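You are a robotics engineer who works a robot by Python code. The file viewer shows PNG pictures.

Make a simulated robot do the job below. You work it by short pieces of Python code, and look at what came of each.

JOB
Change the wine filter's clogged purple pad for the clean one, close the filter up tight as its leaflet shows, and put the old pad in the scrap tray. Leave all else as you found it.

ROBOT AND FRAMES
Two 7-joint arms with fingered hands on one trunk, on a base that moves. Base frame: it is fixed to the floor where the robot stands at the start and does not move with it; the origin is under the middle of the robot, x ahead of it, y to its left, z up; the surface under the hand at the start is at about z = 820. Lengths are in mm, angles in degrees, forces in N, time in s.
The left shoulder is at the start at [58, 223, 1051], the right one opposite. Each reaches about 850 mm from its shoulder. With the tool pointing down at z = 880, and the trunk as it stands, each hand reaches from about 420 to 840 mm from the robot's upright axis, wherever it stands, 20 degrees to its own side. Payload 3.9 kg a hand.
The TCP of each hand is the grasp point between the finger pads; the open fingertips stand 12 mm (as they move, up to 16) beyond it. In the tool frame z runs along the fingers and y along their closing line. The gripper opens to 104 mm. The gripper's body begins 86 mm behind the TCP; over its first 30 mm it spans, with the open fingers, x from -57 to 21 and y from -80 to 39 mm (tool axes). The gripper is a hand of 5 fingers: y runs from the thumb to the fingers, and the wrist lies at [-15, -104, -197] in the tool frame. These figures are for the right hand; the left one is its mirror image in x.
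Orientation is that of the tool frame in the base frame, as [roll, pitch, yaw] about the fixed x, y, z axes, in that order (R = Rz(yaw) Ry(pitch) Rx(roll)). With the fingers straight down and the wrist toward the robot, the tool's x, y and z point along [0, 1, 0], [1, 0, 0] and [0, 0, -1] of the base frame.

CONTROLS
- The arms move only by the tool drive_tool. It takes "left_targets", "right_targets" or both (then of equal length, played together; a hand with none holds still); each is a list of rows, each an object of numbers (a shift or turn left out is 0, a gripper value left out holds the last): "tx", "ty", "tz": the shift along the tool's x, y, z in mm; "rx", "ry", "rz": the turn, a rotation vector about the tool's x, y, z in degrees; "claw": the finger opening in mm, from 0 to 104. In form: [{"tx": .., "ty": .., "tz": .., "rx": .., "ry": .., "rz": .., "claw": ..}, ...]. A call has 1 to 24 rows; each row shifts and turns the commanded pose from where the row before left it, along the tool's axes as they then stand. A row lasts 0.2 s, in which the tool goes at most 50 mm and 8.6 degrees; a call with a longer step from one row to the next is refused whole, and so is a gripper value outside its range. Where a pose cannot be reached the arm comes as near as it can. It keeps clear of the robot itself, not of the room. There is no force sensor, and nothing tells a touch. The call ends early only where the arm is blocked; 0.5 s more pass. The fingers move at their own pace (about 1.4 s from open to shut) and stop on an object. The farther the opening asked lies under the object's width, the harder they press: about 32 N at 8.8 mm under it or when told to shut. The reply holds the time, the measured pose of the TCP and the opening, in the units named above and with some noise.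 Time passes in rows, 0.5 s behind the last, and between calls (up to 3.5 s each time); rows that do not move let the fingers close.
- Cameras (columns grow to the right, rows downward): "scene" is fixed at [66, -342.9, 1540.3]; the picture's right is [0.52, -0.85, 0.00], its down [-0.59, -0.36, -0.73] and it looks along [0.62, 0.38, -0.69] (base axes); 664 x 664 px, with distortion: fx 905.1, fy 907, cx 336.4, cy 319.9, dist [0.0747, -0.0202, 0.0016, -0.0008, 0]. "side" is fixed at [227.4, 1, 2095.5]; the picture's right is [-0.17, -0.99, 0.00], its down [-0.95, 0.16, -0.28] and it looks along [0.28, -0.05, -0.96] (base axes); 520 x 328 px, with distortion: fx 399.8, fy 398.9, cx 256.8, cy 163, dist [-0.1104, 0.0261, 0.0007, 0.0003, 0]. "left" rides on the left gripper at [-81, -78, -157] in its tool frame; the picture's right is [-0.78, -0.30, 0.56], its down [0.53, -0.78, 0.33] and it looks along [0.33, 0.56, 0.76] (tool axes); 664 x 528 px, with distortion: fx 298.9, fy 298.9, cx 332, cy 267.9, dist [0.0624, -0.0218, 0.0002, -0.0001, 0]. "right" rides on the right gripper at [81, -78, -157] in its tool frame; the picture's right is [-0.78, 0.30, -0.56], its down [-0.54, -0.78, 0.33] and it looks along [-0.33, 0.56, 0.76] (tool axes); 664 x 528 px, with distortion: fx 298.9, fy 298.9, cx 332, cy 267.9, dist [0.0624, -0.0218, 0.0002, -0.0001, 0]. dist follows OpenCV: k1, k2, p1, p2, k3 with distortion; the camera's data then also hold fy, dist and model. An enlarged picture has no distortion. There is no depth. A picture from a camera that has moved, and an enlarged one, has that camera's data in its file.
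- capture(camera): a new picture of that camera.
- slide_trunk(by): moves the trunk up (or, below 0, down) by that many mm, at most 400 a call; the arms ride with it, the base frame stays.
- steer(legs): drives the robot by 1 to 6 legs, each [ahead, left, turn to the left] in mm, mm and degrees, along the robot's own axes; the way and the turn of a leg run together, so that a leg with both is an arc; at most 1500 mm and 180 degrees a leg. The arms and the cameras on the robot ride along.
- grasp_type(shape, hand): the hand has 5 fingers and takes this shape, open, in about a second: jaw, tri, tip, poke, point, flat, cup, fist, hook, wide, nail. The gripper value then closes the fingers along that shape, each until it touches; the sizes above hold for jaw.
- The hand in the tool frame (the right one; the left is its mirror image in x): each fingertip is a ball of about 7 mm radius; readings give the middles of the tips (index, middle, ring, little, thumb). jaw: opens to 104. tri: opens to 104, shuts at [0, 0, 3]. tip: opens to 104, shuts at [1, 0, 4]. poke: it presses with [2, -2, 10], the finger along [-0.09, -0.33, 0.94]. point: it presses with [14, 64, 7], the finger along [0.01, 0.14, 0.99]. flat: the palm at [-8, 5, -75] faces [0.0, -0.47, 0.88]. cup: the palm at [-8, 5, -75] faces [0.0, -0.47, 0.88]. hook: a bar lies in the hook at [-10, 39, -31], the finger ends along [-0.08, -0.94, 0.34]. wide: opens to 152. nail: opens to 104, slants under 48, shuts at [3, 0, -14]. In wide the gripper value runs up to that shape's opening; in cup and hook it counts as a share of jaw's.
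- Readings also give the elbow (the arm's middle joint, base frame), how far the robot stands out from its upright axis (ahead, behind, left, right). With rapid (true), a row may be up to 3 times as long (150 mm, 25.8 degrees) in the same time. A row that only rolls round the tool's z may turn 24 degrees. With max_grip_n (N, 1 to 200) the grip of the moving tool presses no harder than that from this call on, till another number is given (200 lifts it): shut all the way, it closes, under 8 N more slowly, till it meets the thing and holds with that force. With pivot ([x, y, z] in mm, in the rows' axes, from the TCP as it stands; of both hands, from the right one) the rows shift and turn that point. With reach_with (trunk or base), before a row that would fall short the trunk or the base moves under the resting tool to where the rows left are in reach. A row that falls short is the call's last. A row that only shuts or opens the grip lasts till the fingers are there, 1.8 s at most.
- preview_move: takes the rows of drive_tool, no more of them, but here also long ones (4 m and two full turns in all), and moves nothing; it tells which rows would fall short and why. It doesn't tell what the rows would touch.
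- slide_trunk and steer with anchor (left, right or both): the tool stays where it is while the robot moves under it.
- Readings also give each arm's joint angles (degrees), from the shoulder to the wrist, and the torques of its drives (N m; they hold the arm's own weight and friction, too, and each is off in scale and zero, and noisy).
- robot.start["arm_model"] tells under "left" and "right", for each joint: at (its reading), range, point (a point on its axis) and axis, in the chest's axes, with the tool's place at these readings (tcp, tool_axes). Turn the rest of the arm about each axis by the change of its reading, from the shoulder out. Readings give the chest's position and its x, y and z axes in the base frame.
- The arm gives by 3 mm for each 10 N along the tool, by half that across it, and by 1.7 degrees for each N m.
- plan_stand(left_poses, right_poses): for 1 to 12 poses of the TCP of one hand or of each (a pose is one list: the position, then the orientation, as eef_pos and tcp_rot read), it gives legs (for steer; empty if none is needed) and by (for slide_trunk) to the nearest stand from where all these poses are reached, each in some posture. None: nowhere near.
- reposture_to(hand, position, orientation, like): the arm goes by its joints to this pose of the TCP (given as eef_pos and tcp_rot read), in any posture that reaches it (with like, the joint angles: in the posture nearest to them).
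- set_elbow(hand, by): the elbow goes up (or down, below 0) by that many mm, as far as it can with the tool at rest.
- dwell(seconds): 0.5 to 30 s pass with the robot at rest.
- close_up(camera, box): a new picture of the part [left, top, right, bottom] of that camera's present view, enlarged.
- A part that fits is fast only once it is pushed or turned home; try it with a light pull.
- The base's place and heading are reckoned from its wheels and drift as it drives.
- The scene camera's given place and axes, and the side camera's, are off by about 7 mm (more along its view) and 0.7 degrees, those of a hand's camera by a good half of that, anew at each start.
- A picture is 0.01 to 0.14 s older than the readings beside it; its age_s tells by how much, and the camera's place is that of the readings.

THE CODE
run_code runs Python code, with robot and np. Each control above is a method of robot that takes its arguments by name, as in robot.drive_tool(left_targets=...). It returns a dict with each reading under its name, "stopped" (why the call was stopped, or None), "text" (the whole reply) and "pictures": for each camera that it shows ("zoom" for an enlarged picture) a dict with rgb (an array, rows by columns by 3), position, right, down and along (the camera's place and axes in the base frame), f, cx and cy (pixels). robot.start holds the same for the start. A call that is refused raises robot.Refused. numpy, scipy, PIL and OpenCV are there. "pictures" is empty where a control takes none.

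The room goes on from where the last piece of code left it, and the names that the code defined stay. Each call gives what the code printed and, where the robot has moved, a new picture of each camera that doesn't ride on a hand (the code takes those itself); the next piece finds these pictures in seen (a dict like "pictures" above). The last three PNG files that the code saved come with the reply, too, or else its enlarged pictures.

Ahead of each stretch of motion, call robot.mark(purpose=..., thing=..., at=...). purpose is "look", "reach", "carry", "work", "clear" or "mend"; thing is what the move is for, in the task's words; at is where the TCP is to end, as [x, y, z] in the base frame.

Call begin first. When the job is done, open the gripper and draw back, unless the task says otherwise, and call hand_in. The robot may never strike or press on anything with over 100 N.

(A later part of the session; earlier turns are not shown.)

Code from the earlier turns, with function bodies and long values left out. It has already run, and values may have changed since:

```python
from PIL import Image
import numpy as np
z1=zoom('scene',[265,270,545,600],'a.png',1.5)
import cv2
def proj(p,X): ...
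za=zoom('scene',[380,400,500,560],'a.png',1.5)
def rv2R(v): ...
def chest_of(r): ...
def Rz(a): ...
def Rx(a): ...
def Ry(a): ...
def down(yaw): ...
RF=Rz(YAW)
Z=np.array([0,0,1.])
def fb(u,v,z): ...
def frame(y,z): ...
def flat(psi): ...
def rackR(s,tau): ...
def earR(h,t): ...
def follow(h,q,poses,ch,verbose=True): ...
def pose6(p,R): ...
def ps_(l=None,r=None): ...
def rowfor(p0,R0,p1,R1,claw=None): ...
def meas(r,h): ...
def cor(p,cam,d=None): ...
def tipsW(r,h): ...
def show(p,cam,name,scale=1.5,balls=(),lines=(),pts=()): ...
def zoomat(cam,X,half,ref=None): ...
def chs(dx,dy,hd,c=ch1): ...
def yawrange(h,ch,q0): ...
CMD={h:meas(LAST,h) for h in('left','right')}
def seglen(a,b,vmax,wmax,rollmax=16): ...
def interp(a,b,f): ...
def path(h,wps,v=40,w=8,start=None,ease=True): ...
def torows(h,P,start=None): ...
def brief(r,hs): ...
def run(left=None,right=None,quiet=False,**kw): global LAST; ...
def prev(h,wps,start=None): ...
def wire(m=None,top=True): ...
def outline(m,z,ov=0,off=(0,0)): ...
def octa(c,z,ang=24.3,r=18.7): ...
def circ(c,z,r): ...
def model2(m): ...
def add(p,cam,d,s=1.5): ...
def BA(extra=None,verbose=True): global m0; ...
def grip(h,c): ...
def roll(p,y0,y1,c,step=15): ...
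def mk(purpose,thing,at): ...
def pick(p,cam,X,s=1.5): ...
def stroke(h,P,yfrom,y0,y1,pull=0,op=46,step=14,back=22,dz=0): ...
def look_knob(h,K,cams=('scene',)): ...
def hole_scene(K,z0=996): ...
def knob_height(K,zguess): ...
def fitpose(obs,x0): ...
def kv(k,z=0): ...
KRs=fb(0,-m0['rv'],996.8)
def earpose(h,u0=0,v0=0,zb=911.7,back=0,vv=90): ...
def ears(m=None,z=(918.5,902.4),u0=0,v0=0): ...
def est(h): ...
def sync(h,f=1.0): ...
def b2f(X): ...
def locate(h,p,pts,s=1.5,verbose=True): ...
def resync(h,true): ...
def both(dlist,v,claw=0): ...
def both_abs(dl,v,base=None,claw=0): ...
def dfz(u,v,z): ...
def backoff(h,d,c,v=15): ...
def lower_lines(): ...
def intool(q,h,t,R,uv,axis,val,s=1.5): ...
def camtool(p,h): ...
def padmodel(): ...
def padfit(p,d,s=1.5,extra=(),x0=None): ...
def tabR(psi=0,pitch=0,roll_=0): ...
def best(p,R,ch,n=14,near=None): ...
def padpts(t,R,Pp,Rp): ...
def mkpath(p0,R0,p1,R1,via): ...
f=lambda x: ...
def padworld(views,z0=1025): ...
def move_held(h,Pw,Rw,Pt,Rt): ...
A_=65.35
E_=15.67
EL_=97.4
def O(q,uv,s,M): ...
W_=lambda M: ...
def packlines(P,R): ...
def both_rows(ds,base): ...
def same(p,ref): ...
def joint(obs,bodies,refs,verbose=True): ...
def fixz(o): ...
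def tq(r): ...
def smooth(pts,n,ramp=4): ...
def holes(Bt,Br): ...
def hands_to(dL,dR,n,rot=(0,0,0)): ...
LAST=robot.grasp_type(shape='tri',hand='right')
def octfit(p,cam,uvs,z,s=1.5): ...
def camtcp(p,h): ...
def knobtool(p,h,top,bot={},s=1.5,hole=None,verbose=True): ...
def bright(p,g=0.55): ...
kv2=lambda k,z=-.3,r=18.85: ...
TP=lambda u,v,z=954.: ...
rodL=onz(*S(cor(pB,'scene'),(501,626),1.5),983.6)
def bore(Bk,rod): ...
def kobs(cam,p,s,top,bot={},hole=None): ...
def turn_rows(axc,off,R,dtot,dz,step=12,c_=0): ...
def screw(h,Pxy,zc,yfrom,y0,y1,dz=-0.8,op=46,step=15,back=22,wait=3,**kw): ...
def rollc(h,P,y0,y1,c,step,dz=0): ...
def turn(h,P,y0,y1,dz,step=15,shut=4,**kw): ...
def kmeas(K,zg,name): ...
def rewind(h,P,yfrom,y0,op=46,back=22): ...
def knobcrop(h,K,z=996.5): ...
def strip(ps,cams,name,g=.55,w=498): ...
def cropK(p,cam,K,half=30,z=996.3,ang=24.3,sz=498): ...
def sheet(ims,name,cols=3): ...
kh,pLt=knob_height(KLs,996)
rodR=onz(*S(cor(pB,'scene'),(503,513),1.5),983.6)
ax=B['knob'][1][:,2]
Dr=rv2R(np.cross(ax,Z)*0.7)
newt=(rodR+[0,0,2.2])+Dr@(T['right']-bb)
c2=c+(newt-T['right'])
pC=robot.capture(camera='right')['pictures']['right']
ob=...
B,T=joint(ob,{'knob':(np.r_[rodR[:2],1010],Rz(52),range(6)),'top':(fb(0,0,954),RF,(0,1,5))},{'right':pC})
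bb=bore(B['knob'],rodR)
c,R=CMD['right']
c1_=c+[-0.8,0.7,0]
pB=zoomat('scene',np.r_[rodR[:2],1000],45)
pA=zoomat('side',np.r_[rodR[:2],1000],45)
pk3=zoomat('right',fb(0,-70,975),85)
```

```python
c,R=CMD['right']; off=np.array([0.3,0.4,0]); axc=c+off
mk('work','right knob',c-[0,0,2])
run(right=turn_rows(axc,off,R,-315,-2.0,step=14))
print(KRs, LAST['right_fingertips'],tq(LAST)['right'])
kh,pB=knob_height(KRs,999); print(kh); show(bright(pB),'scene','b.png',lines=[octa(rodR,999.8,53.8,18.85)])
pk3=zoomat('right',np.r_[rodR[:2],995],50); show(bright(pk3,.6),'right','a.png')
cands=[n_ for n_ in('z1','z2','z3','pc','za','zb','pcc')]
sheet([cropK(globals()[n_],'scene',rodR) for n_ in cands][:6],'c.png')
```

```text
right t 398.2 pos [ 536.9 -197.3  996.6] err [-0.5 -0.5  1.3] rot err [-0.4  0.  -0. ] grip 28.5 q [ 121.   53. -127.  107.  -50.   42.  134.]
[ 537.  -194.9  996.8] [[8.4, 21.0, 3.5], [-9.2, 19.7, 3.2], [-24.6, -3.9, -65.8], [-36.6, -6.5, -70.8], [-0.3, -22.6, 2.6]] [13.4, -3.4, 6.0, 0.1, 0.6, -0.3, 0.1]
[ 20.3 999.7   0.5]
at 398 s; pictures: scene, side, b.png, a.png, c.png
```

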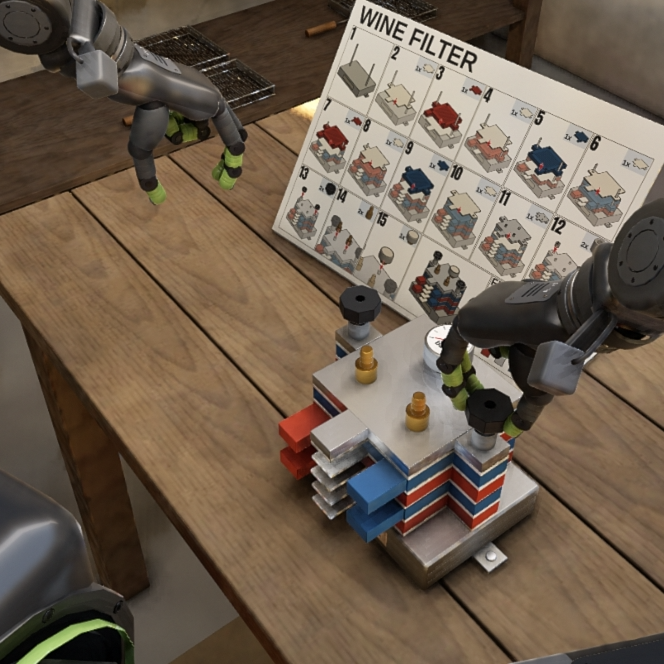

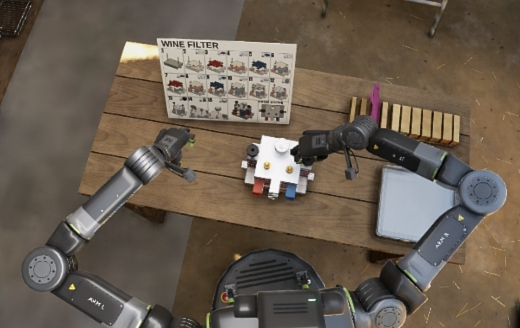

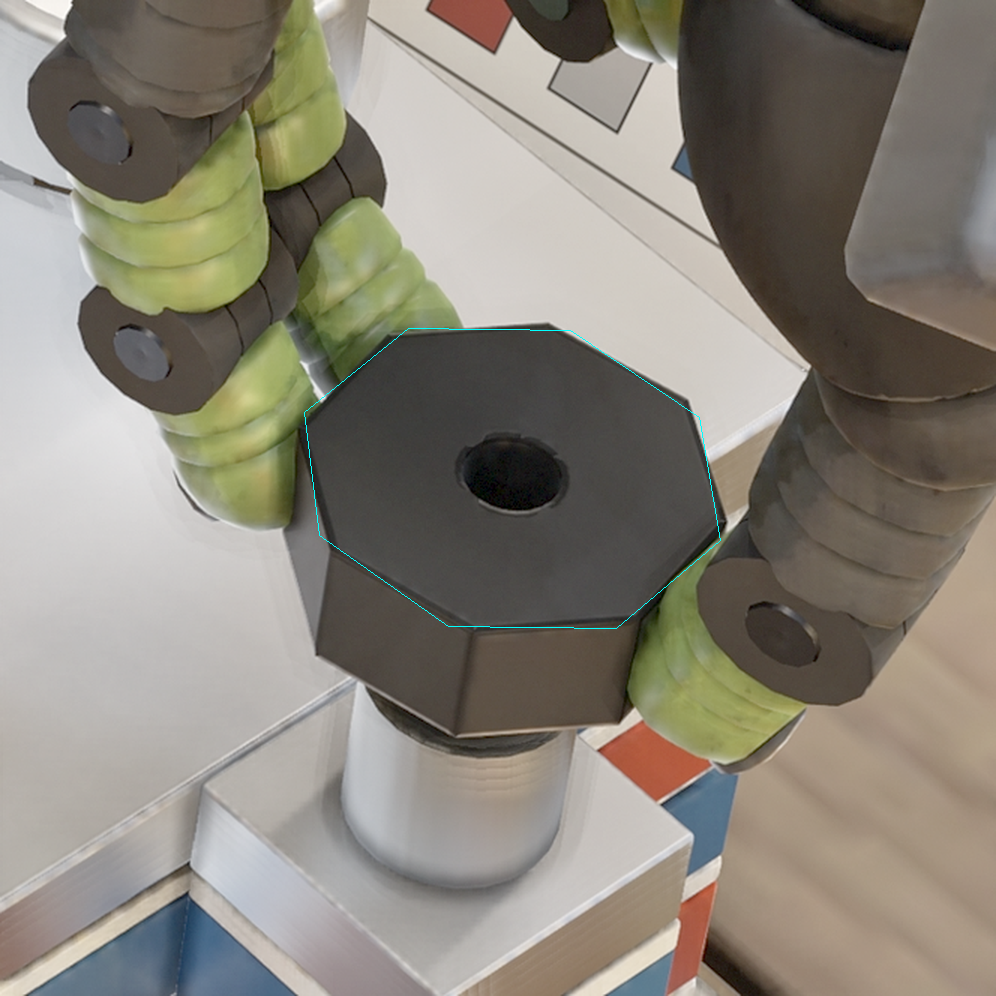

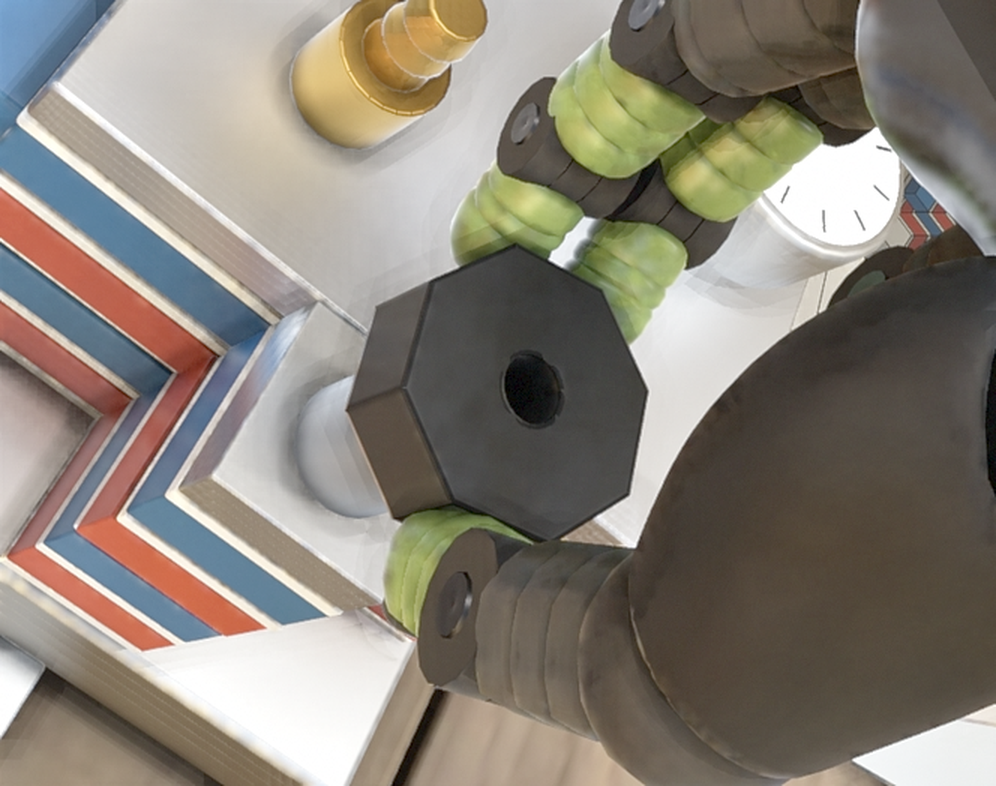

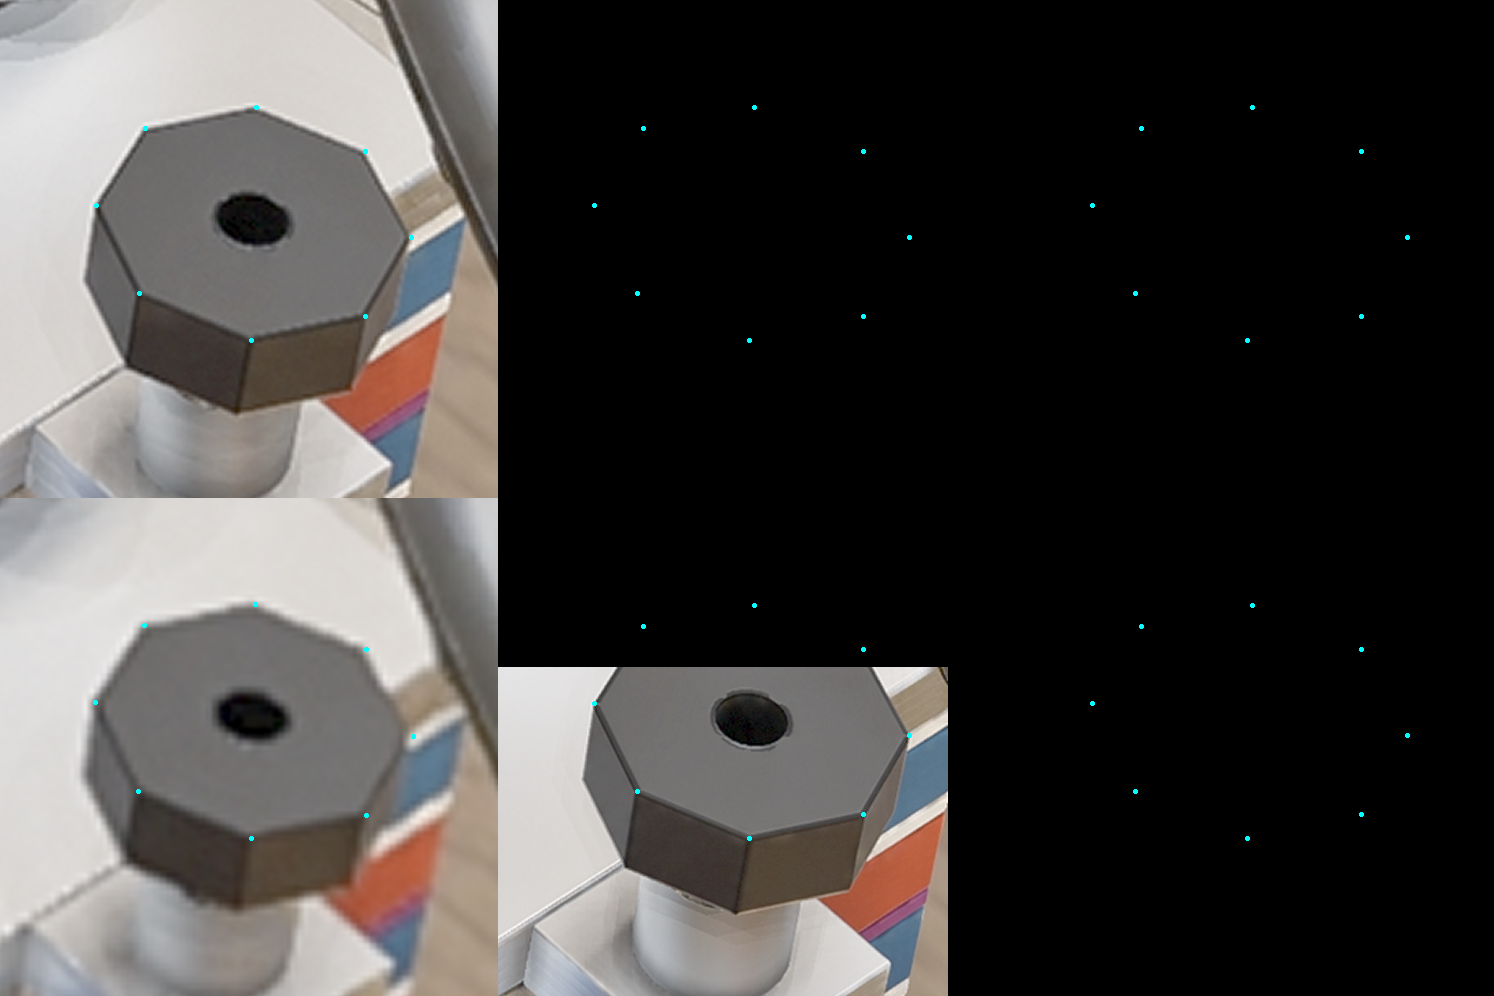

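```python
PR=np.array([537.3,-195.7]); zc=994.6
ims=[]
for k_ in range(2):
    P=np.r_[PR,zc]
    rewind('right',P,-283.2,31.8)
    turn('right',P,31.8,-283.2,-1.1,step=16); zc-=1.1
    kh,pB=knob_height(KRs,998); print(kh); ims.append(cropK(pB,'scene',rodR))
sheet(ims,'a.png')
```

```text
right t 409.5 pos [ 537.2 -195.9  994.9] err [-0.1 -0.2  1.4] rot err [-0.  0. -0.] grip 26.6 q [ 120.   53. -125.  107.  -52.   43.  136.]
[ 20.1 998.5   0.5]
right t 421.0 pos [ 537.2 -193.9  992.4] err [-0.1  1.8  0. ] rot err [ 0.   0.1 -0.1] grip 25.6 q [ 122.   52. -128.  107.  -49.   42.  134.]
[ 20.2 997.5   0.5]
at 421 s; pictures: scene, side, a.png
```

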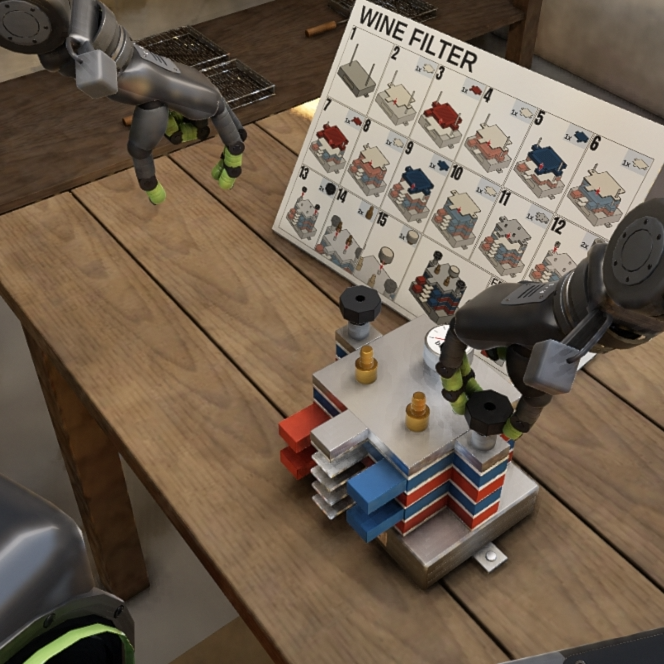

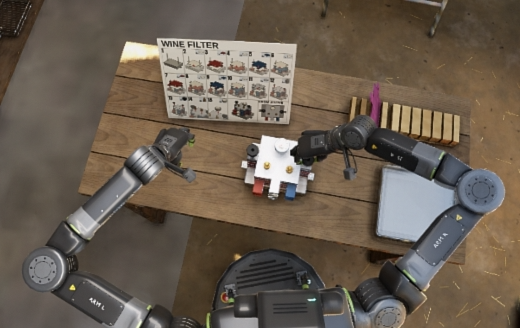

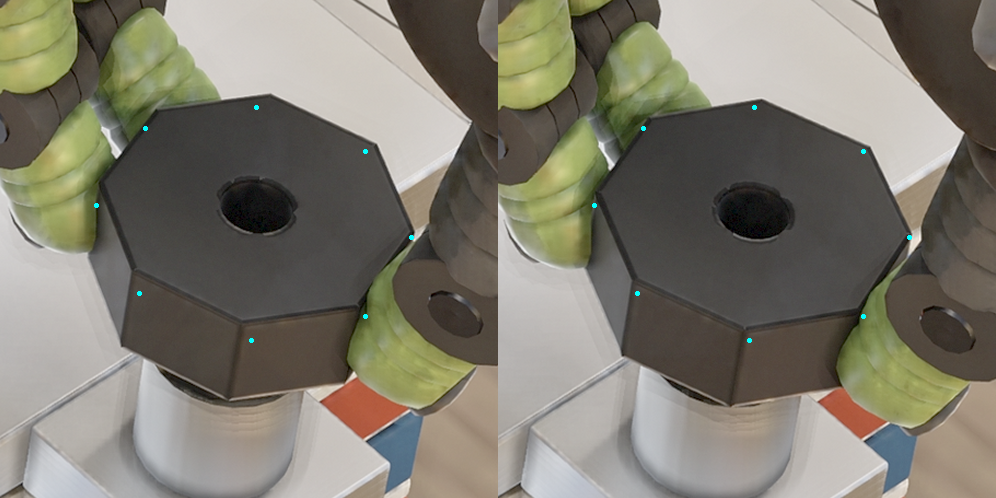

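```python
P=np.r_[PR,992.4]
rewind('right',P,-283.2,40)
run(right=[(CMD['right'][0],CMD['right'][1],0)]*4,max_grip_n=32,quiet=True); ps=[knobcrop('right',rodR)]
turn('right',P,40,-240,-0.9,step=16,shut=0); P=P-[0,0,.9]; ps.append(knobcrop('right',rodR))
kh,pB=knob_height(KRs,996); print(kh,LAST['right_fingertips'])
strip(ps,None,'a.png'); sheet([cropK(z1,'scene',rodR),cropK(pB,'scene',rodR)],'b.png')
```

```text
right t 432.1 pos [ 536.8 -194.7  992. ] err [-0.5  1.   0.5] rot err [-0.1 -0.2  0.1] grip 23.6 q [ 115.   41. -124.   89.  -33.   70.   87.]
[ 28.5 996.6   0.5] [[6.8, 19.4, 4.3], [-9.8, 18.4, 2.8], [-25.9, -4.3, -66.5], [-36.3, -4.4, -69.6], [1.0, -23.2, 3.0]]
at 432 s; pictures: scene, side, a.png, b.png
```

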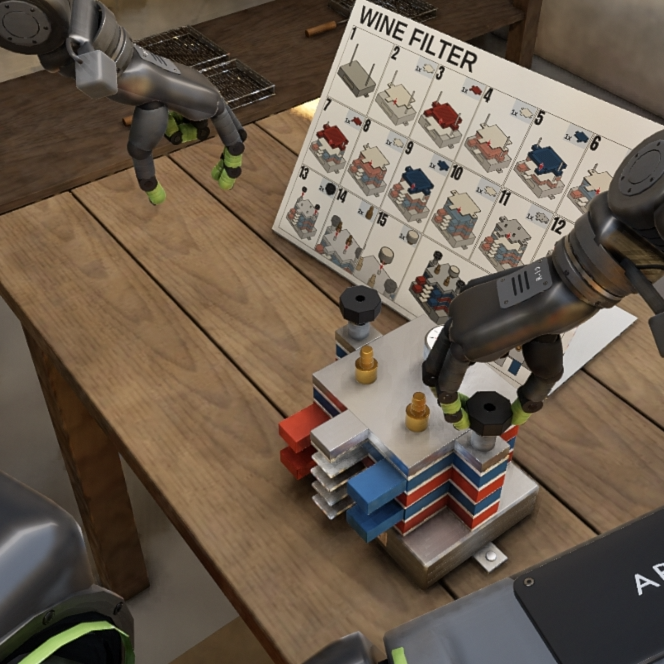

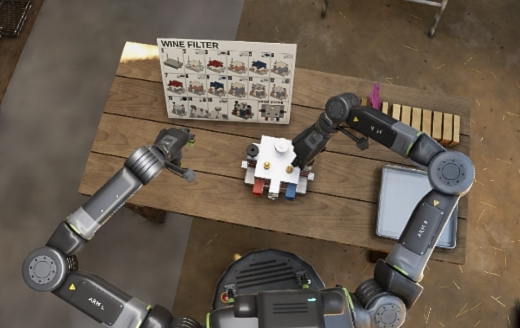

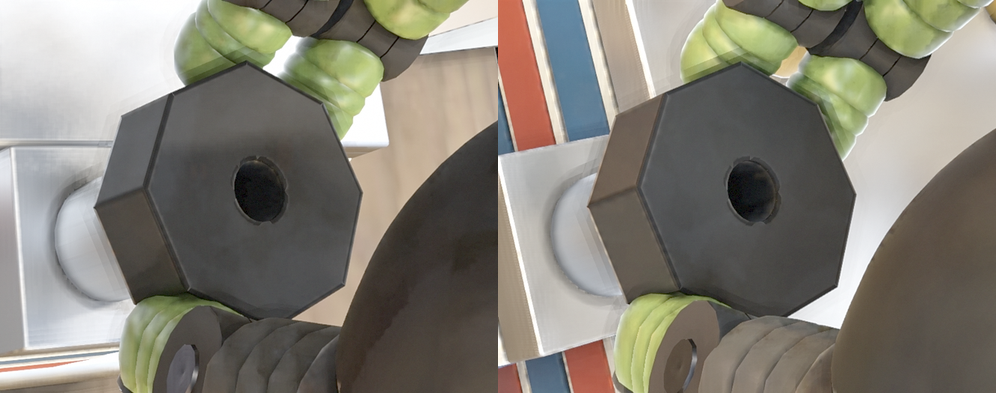

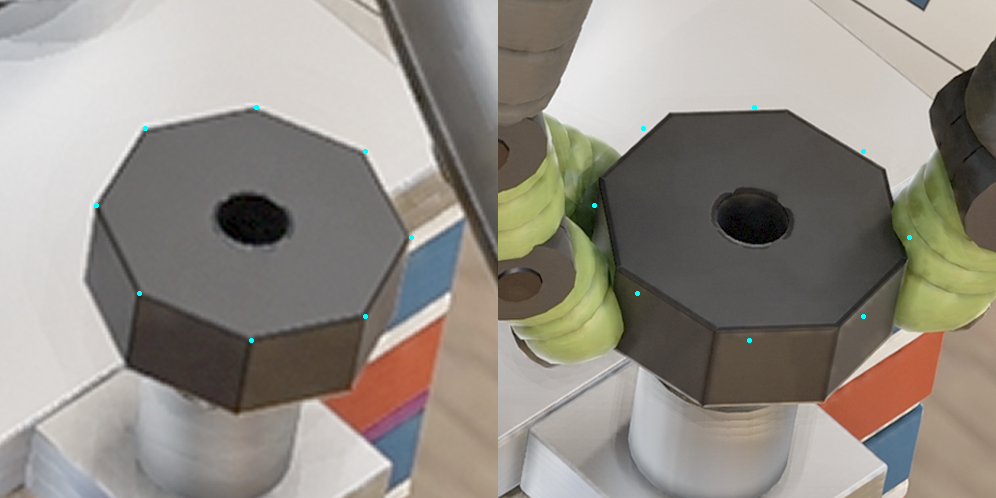

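```python
turn('right',P,-240,-283,-0.1,step=13,shut=0); ps=[knobcrop('right',rodR)]
kh,pB=knob_height(KRs,996); print(kh,LAST['right_fingertips']); ims=[cropK(pB,'scene',rodR)]
P=np.r_[PR,991.8]
rewind('right',P,-283,-98)
run(right=[(CMD['right'][0],CMD['right'][1],0)]*4,max_grip_n=32,quiet=True); ps.append(knobcrop('right',rodR))
turn('right',P,-98,-153,-0.1,step=12,shut=0); ps.append(knobcrop('right',rodR))
kh,pB=knob_height(KRs,996); print(kh,LAST['right_fingertips']); ims.append(cropK(pB,'scene',rodR))
strip(ps,None,'a.png'); sheet(ims,'b.png')
```

```text
right t 433.7 pos [ 536.7 -194.9  991.9] err [-0.6  0.8  0.5] rot err [-0.2 -0.1 -0. ] grip 22.2 q [ 121.   52. -128.  107.  -50.   42.  135.]
[ 19.4 996.4   0.5] [[8.5, 18.4, 3.7], [-7.4, 18.6, 3.6], [-25.9, -4.3, -66.5], [-36.3, -4.4, -69.6], [-2.7, -23.9, 2.1]]
right t 440.9 pos [ 537.5 -194.5  991.9] err [0.2 1.2 0.2] rot err [-0.5  0.2 -0.1] grip 23.4 q [ 110.   20. -119.   78.  -54.  107.   24.]
[-13.4 992.1   1. ] [[10.2, 21.7, 4.2], [-6.6, 21.2, 4.3], [-24.8, -3.8, -66.3], [-36.7, -7.2, -70.3], [-0.6, -20.5, 3.1]]
at 441 s; pictures: scene, side, a.png, b.png
```

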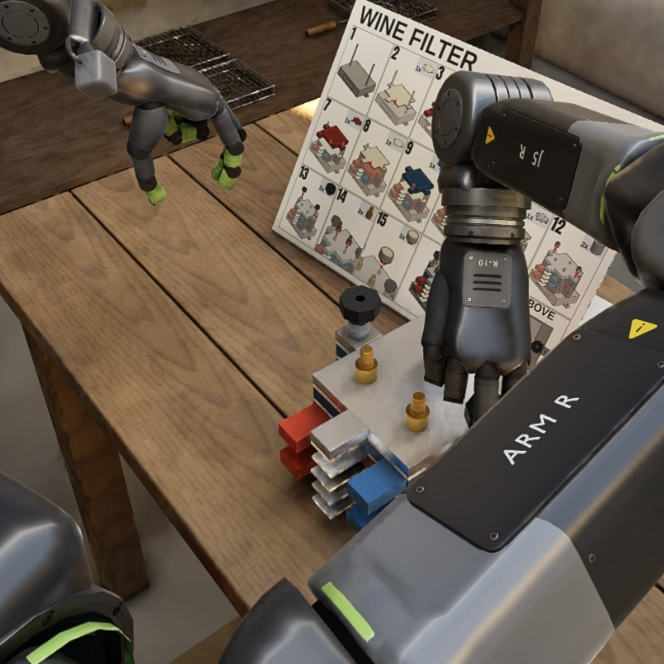

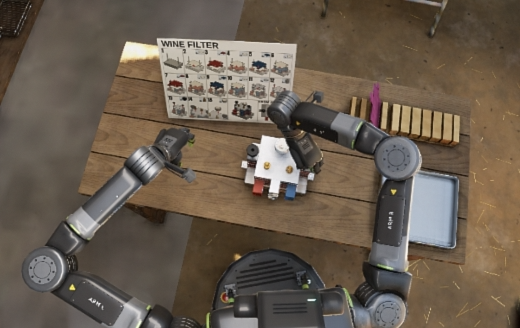

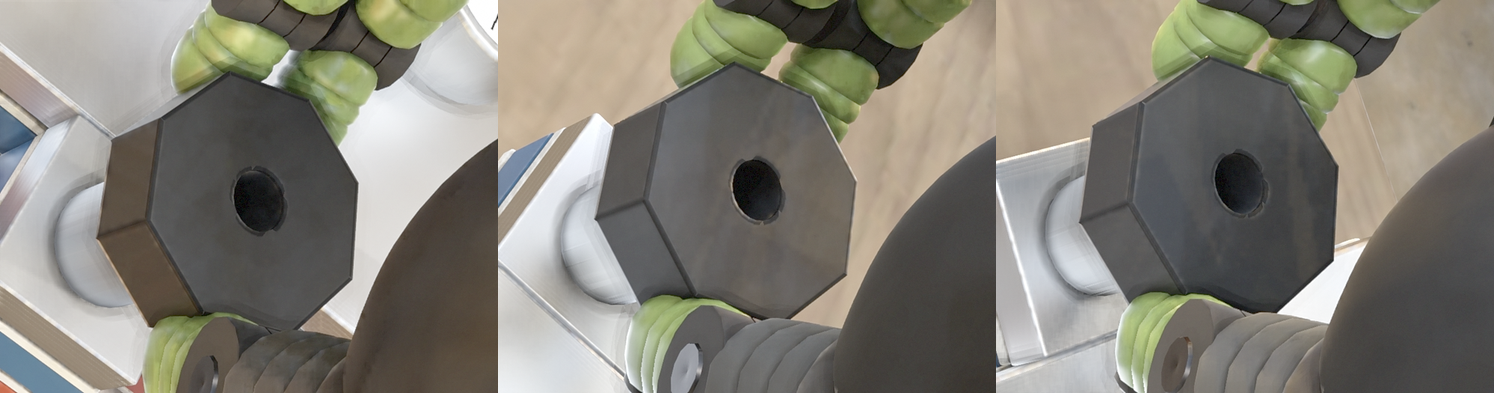

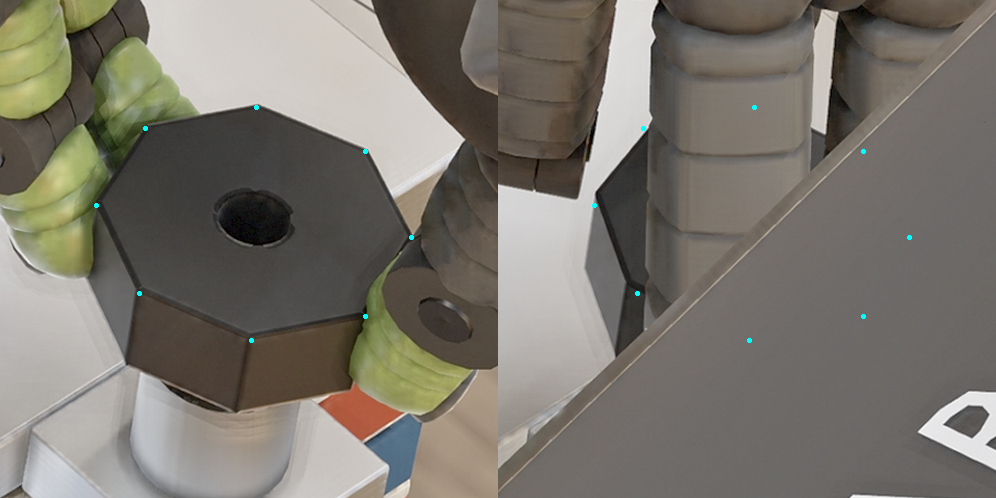

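```python
def borecrop(p,uv,half=60,sz=498):
    im=Image.fromarray(np.clip(255*(np.asarray(p['rgb'])/255.*3.2)**.7,0,255).astype(np.uint8)); s=im.width/498.
    return im.transform((sz,sz),Image.EXTENT,((uv[0]-half)*s,(uv[1]-half)*s,(uv[0]+half)*s,(uv[1]+half)*s),Image.BICUBIC)
sheet([borecrop(ps[0],(259,201)),borecrop(ps[1],(260,190)),borecrop(ps[2],(244,184))],'a.png')
print(tq(LAST)['right'])
```

```text
[17.0, -0.8, 5.7, -2.1, 0.0, 0.1, -0.1]
at 441 s; pictures: a.png
```

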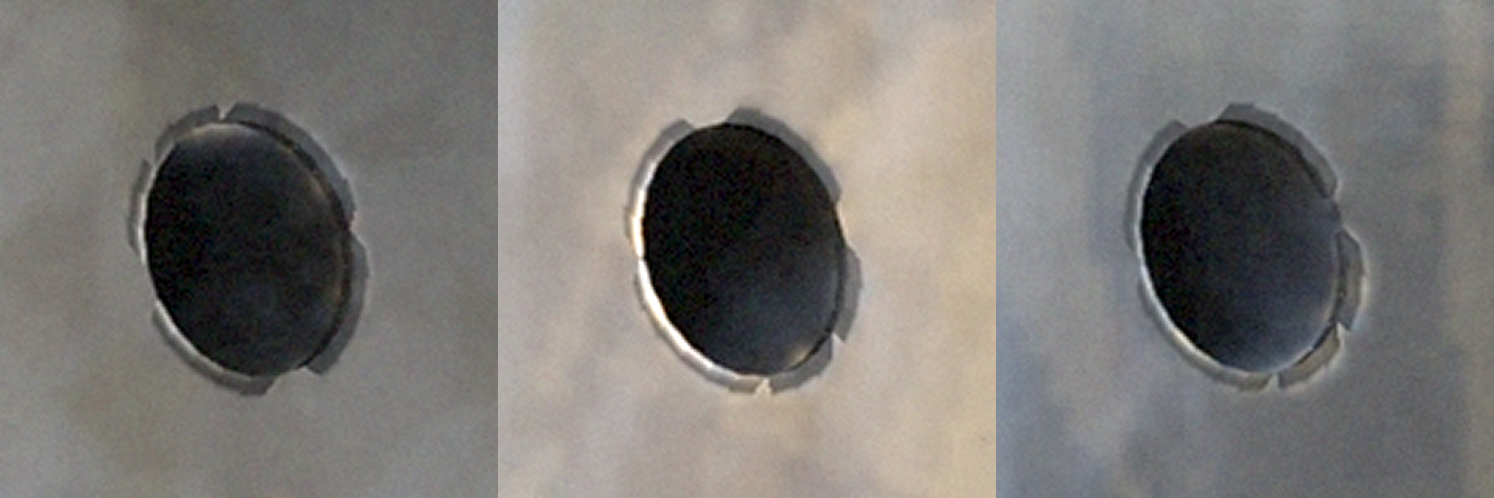

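```python
P=P-[0,0,.1]
turn('right',P,-153,-198,-0.1,step=11,shut=0); P=P-[0,0,.1]; ps.append(knobcrop('right',rodR))
kh,pB=knob_height(KRs,996); print(kh,LAST['right_fingertips'],tq(LAST)['right'])
strip(ps[-2:],None,'a.png'); sheet([cropK(z1,'scene',rodR),cropK(pB,'scene',rodR)],'b.png')
sheet([borecrop(ps[-2],(244,184)),borecrop(ps[-1],(250,190),75)],'c.png')
```

```text
right t 442.6 pos [ 538.  -194.7  991.9] err [0.7 1.  0.3] rot err [-0.4  0.  -0.1] grip 22.8 q [ 110.   29. -120.   77.  -38.   95.   56.]
[ 22.  997.2   0.5] [[10.2, 21.7, 4.2], [-7.5, 21.2, 3.9], [-24.8, -3.8, -66.3], [-36.7, -7.2, -70.3], [0.0, -21.1, 2.8]] [15.9, -1.4, 5.1, -0.8, 1.1, 0.8, 0.2]
at 443 s; pictures: scene, side, a.png, b.png, c.png
```

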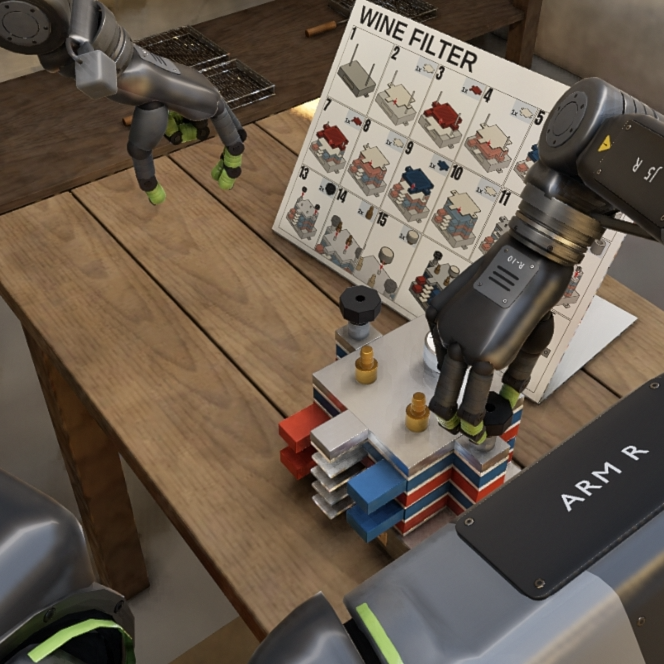

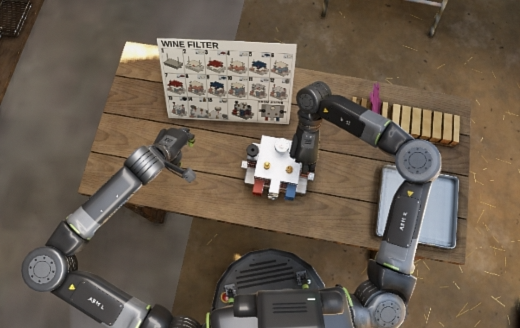

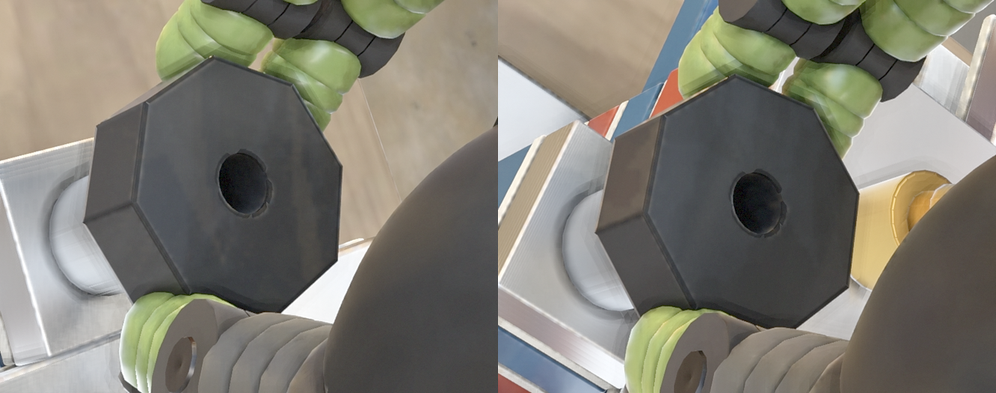

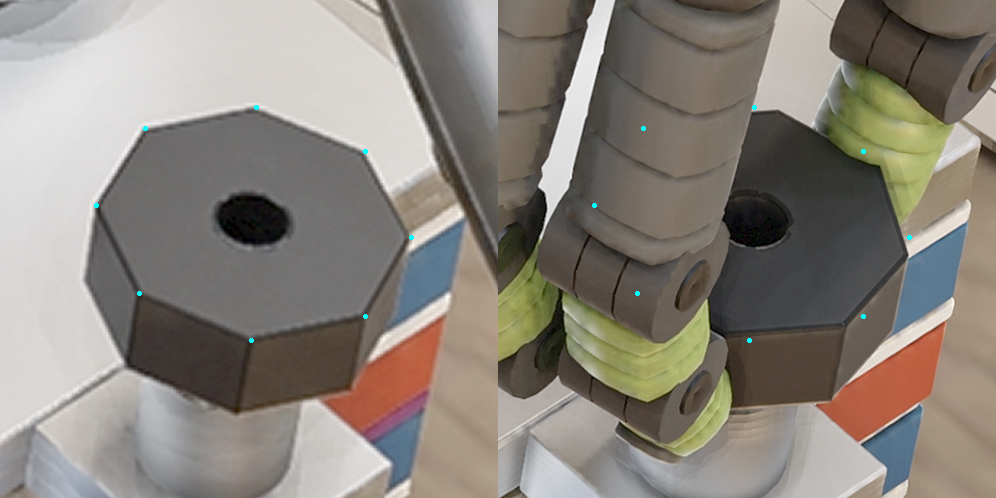

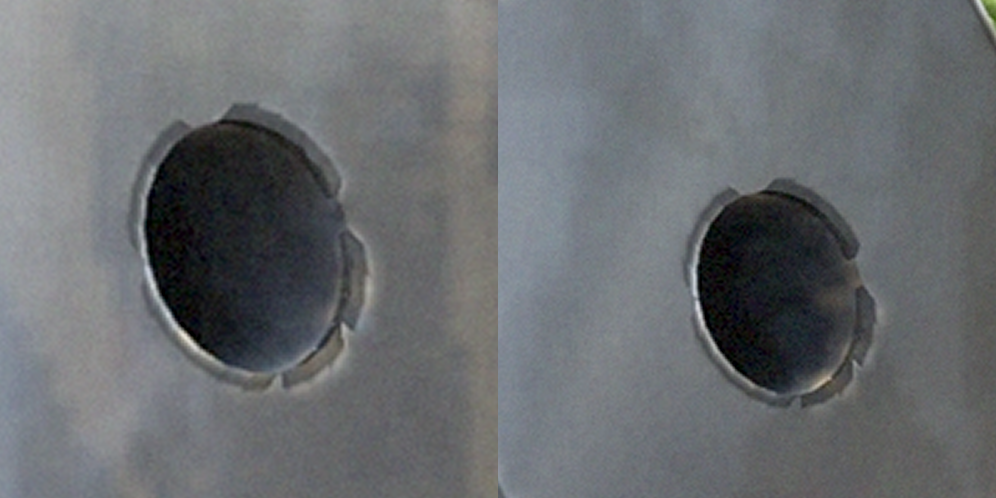

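```python
turn('right',P,-198,-253,-0.1,step=11,shut=0); P=P-[0,0,.1]; ps.append(knobcrop('right',rodR))
kh,pB=knob_height(KRs,996); print(kh,LAST['right_fingertips'],tq(LAST)['right'])
strip(ps[-2:],None,'a.png'); sheet([cropK(z1,'scene',rodR),cropK(pB,'scene',rodR)],'b.png')
sheet([borecrop(ps[-2],(250,190),75),borecrop(ps[-1],(250,190),75)],'c.png')
```

```text
right t 444.2 pos [ 536.8 -196.2  990.8] err [-0.5 -0.5 -0.7] rot err [-0.1  0.1 -0.3] grip 22.5 q [ 116.   45. -124.   94.  -35.   62.   99.]
[ 26.7 995.9   0.5] [[9.2, 20.5, 3.5], [-7.5, 21.2, 3.9], [-24.8, -3.8, -66.3], [-36.7, -7.2, -70.3], [0.2, -21.3, 2.9]] [14.4, -2.5, 6.8, 0.2, 1.3, 0.1, 0.2]
at 444 s; pictures: scene, side, a.png, b.png, c.png
```

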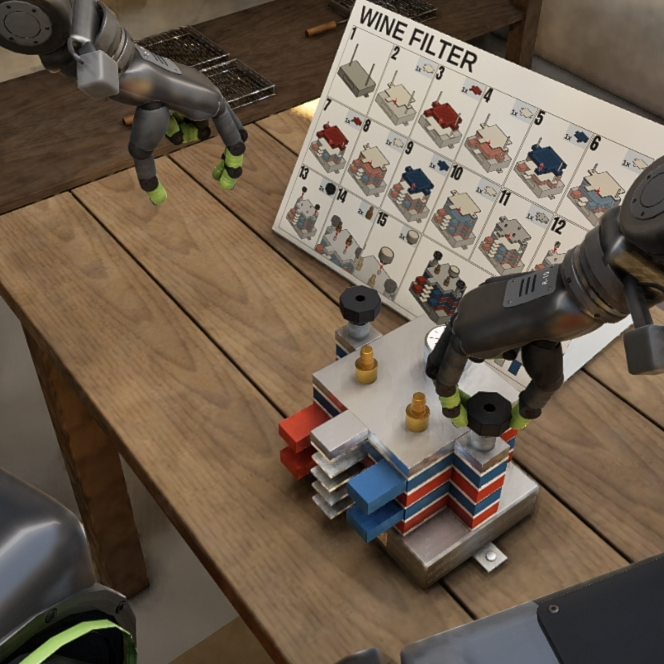

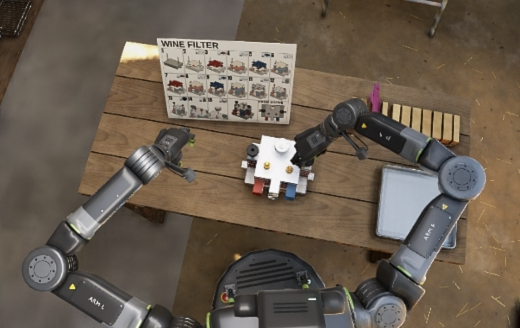

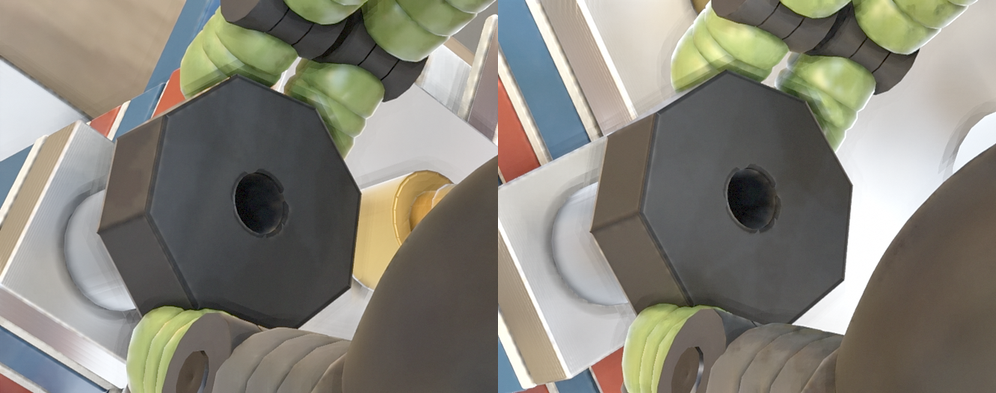

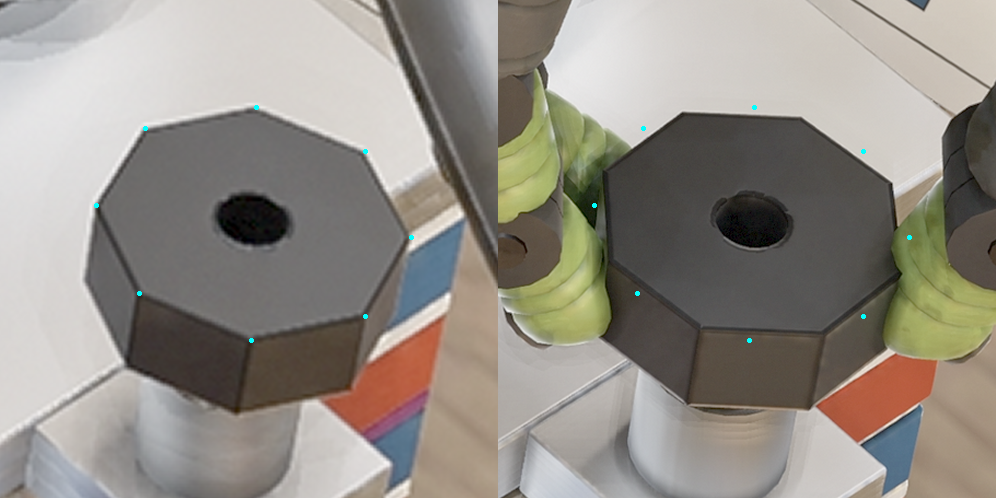

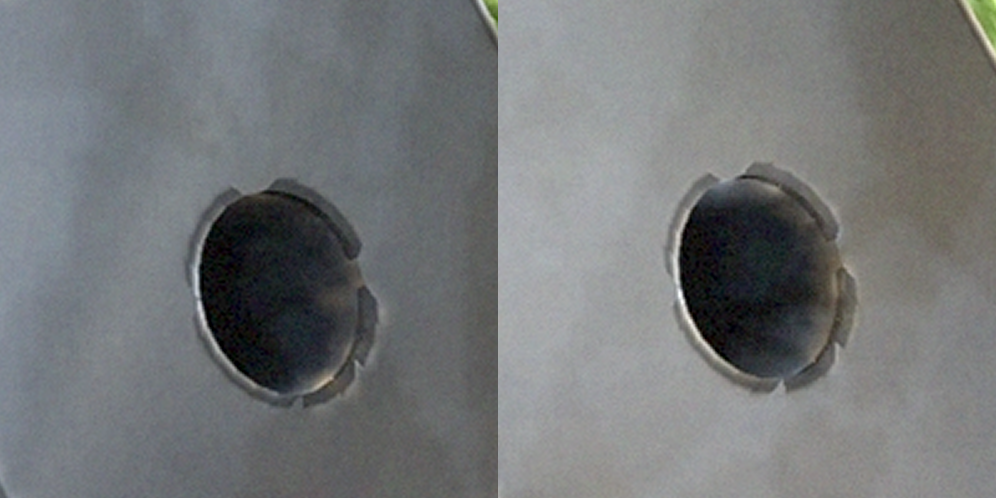

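```python
turn('right',P,-253,-303,-0.1,step=10,shut=0); P=P-[0,0,.1]; ps.append(knobcrop('right',rodR))
kh,pB=knob_height(KRs,996); print(kh,LAST['right_fingertips'],tq(LAST)['right'])
strip(ps[-2:],None,'a.png'); sheet([cropK(za,'scene',rodR),cropK(pB,'scene',rodR)],'b.png')
sheet([borecrop(ps[-2],(250,190),75),borecrop(ps[-1],(250,190),75)],'c.png')
```

```text
right t 445.7 pos [ 534.8 -195.9  991.1] err [-2.5 -0.2 -0.3] rot err [0.1 0.3 0.5] grip 21.6 q [ 128.   52. -136.  115.  -68.   31.  168.]
[ 15.7 995.7   0.5] [[10.1, 20.5, 4.9], [-11.3, 19.8, 3.8], [-24.8, -3.8, -66.3], [-36.7, -7.2, -70.3], [-2.9, -20.7, 2.5]] [12.4, -4.7, 7.5, -0.4, 0.6, -1.4, 0.3]
at 446 s; pictures: scene, side, a.png, b.png, c.png
```

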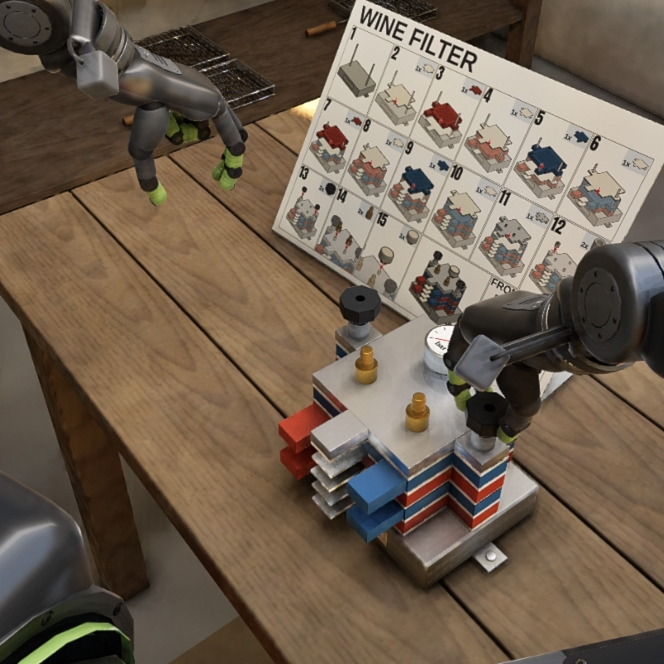

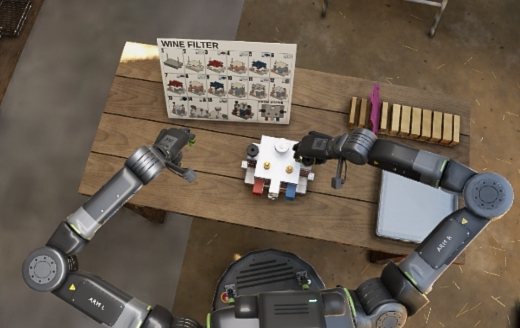

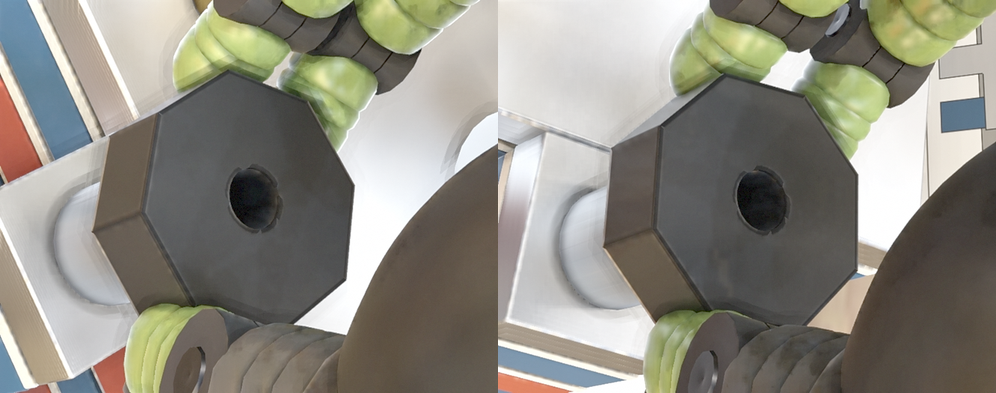

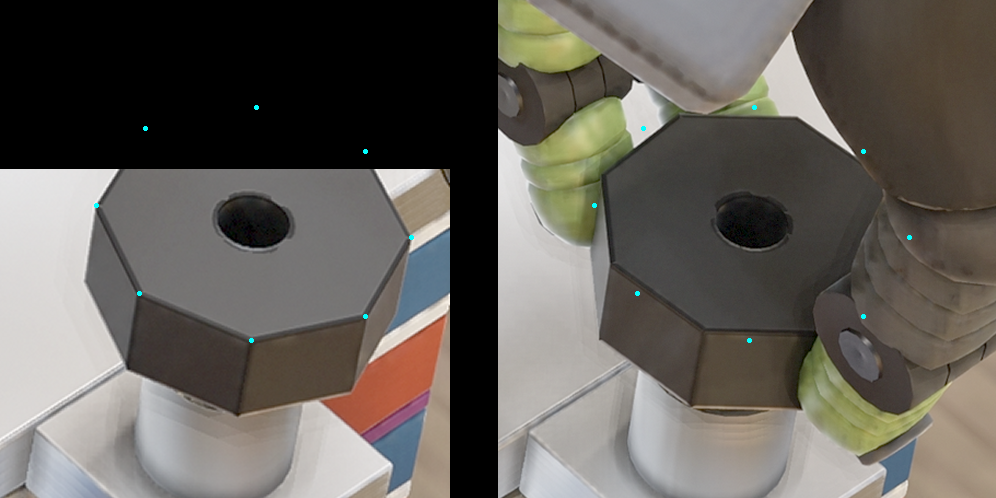

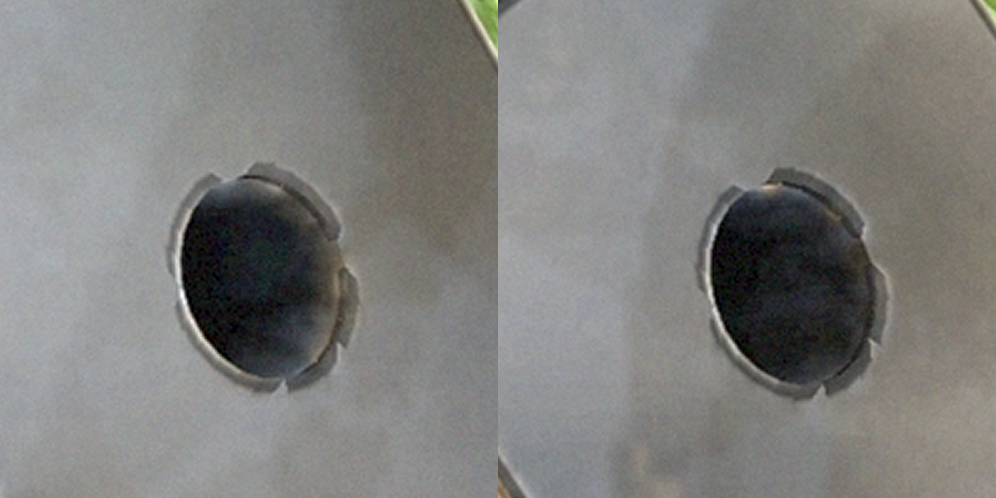

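```python
def unwarp(p,cam,K,z,half=8,sz=498,gain=2.5,q=None):
    q=q or cor(p,cam); xs=np.linspace(half,-half,sz); X,Y=np.meshgrid(xs,xs,indexing='ij')
    W3=np.c_[K[0]+X.ravel(),K[1]+Y.ravel(),np.full(X.size,z)]; uv=proj(q,W3).astype(np.float32)
    im=cv2.remap(np.asarray(p['rgb']).astype(np.uint8),uv[:,0].reshape(sz,sz),uv[:,1].reshape(sz,sz),cv2.INTER_CUBIC)
    return Image.fromarray(np.clip(255*(im/255.*gain)**.7,0,255).astype(np.uint8))
sheet([unwarp(za,'scene',rodR,996.4),unwarp(pB,'scene',rodR,996.4),unwarp(ps[-1],'right',rodR,996.4),unwarp(pLt,'scene',rodL,996.4),unwarp(z1,'scene',rodL,996.4),unwarp(za,'scene',rodR,996.4,half=22)],'a.png')
cands=[]
for n_,v_ in list(globals().items()):
    if isinstance(v_,dict) and 'rgb' in v_ and 'position' in v_:
        q=v_; d=np.r_[rodL[:2],996]-np.array(q['position'])
        if d@np.array(q['along'])>0:
            uv=proj(q,np.r_[rodL[:2],996])[0]; H_,W__=np.asarray(q['rgb']).shape[:2]
            if 0<uv[0]<W__ and 0<uv[1]<H_ and q['f']/np.linalg.norm(d)>2.5: cands.append((n_,round(q['f']/np.linalg.norm(d),1),np.round(q['position']).tolist()))
print(cands)
```

```text
[('zk', np.float64(8.7), [523.0, -19.0, 1184.0]), ('q2', np.float64(6.7), [68.0, -345.0, 1533.0]), ('p', np.float64(6.6), [66.0, -343.0, 1540.0]), ('pl3', np.float64(3.1), [584.0, 70.0, 1178.0]), ('pa1', np.float64(5.8), [678.0, -116.0, 1152.0]), ('pk2', np.float64(5.5), [625.0, -152.0, 1171.0]), ('pl6', np.float64(2.7), [554.0, 87.0, 1152.0]), ('pg_left', np.float64(7.9), [533.0, 10.0, 1103.0]), ('pn0', np.float64(8.6), [624.0, -149.0, 1151.0]), ('pn1', np.float64(8.6), [650.0, 59.0, 1149.0]), ('pLt', np.float64(6.6), [66.0, -343.0, 1540.0])]
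at 446 s; pictures: a.png
```

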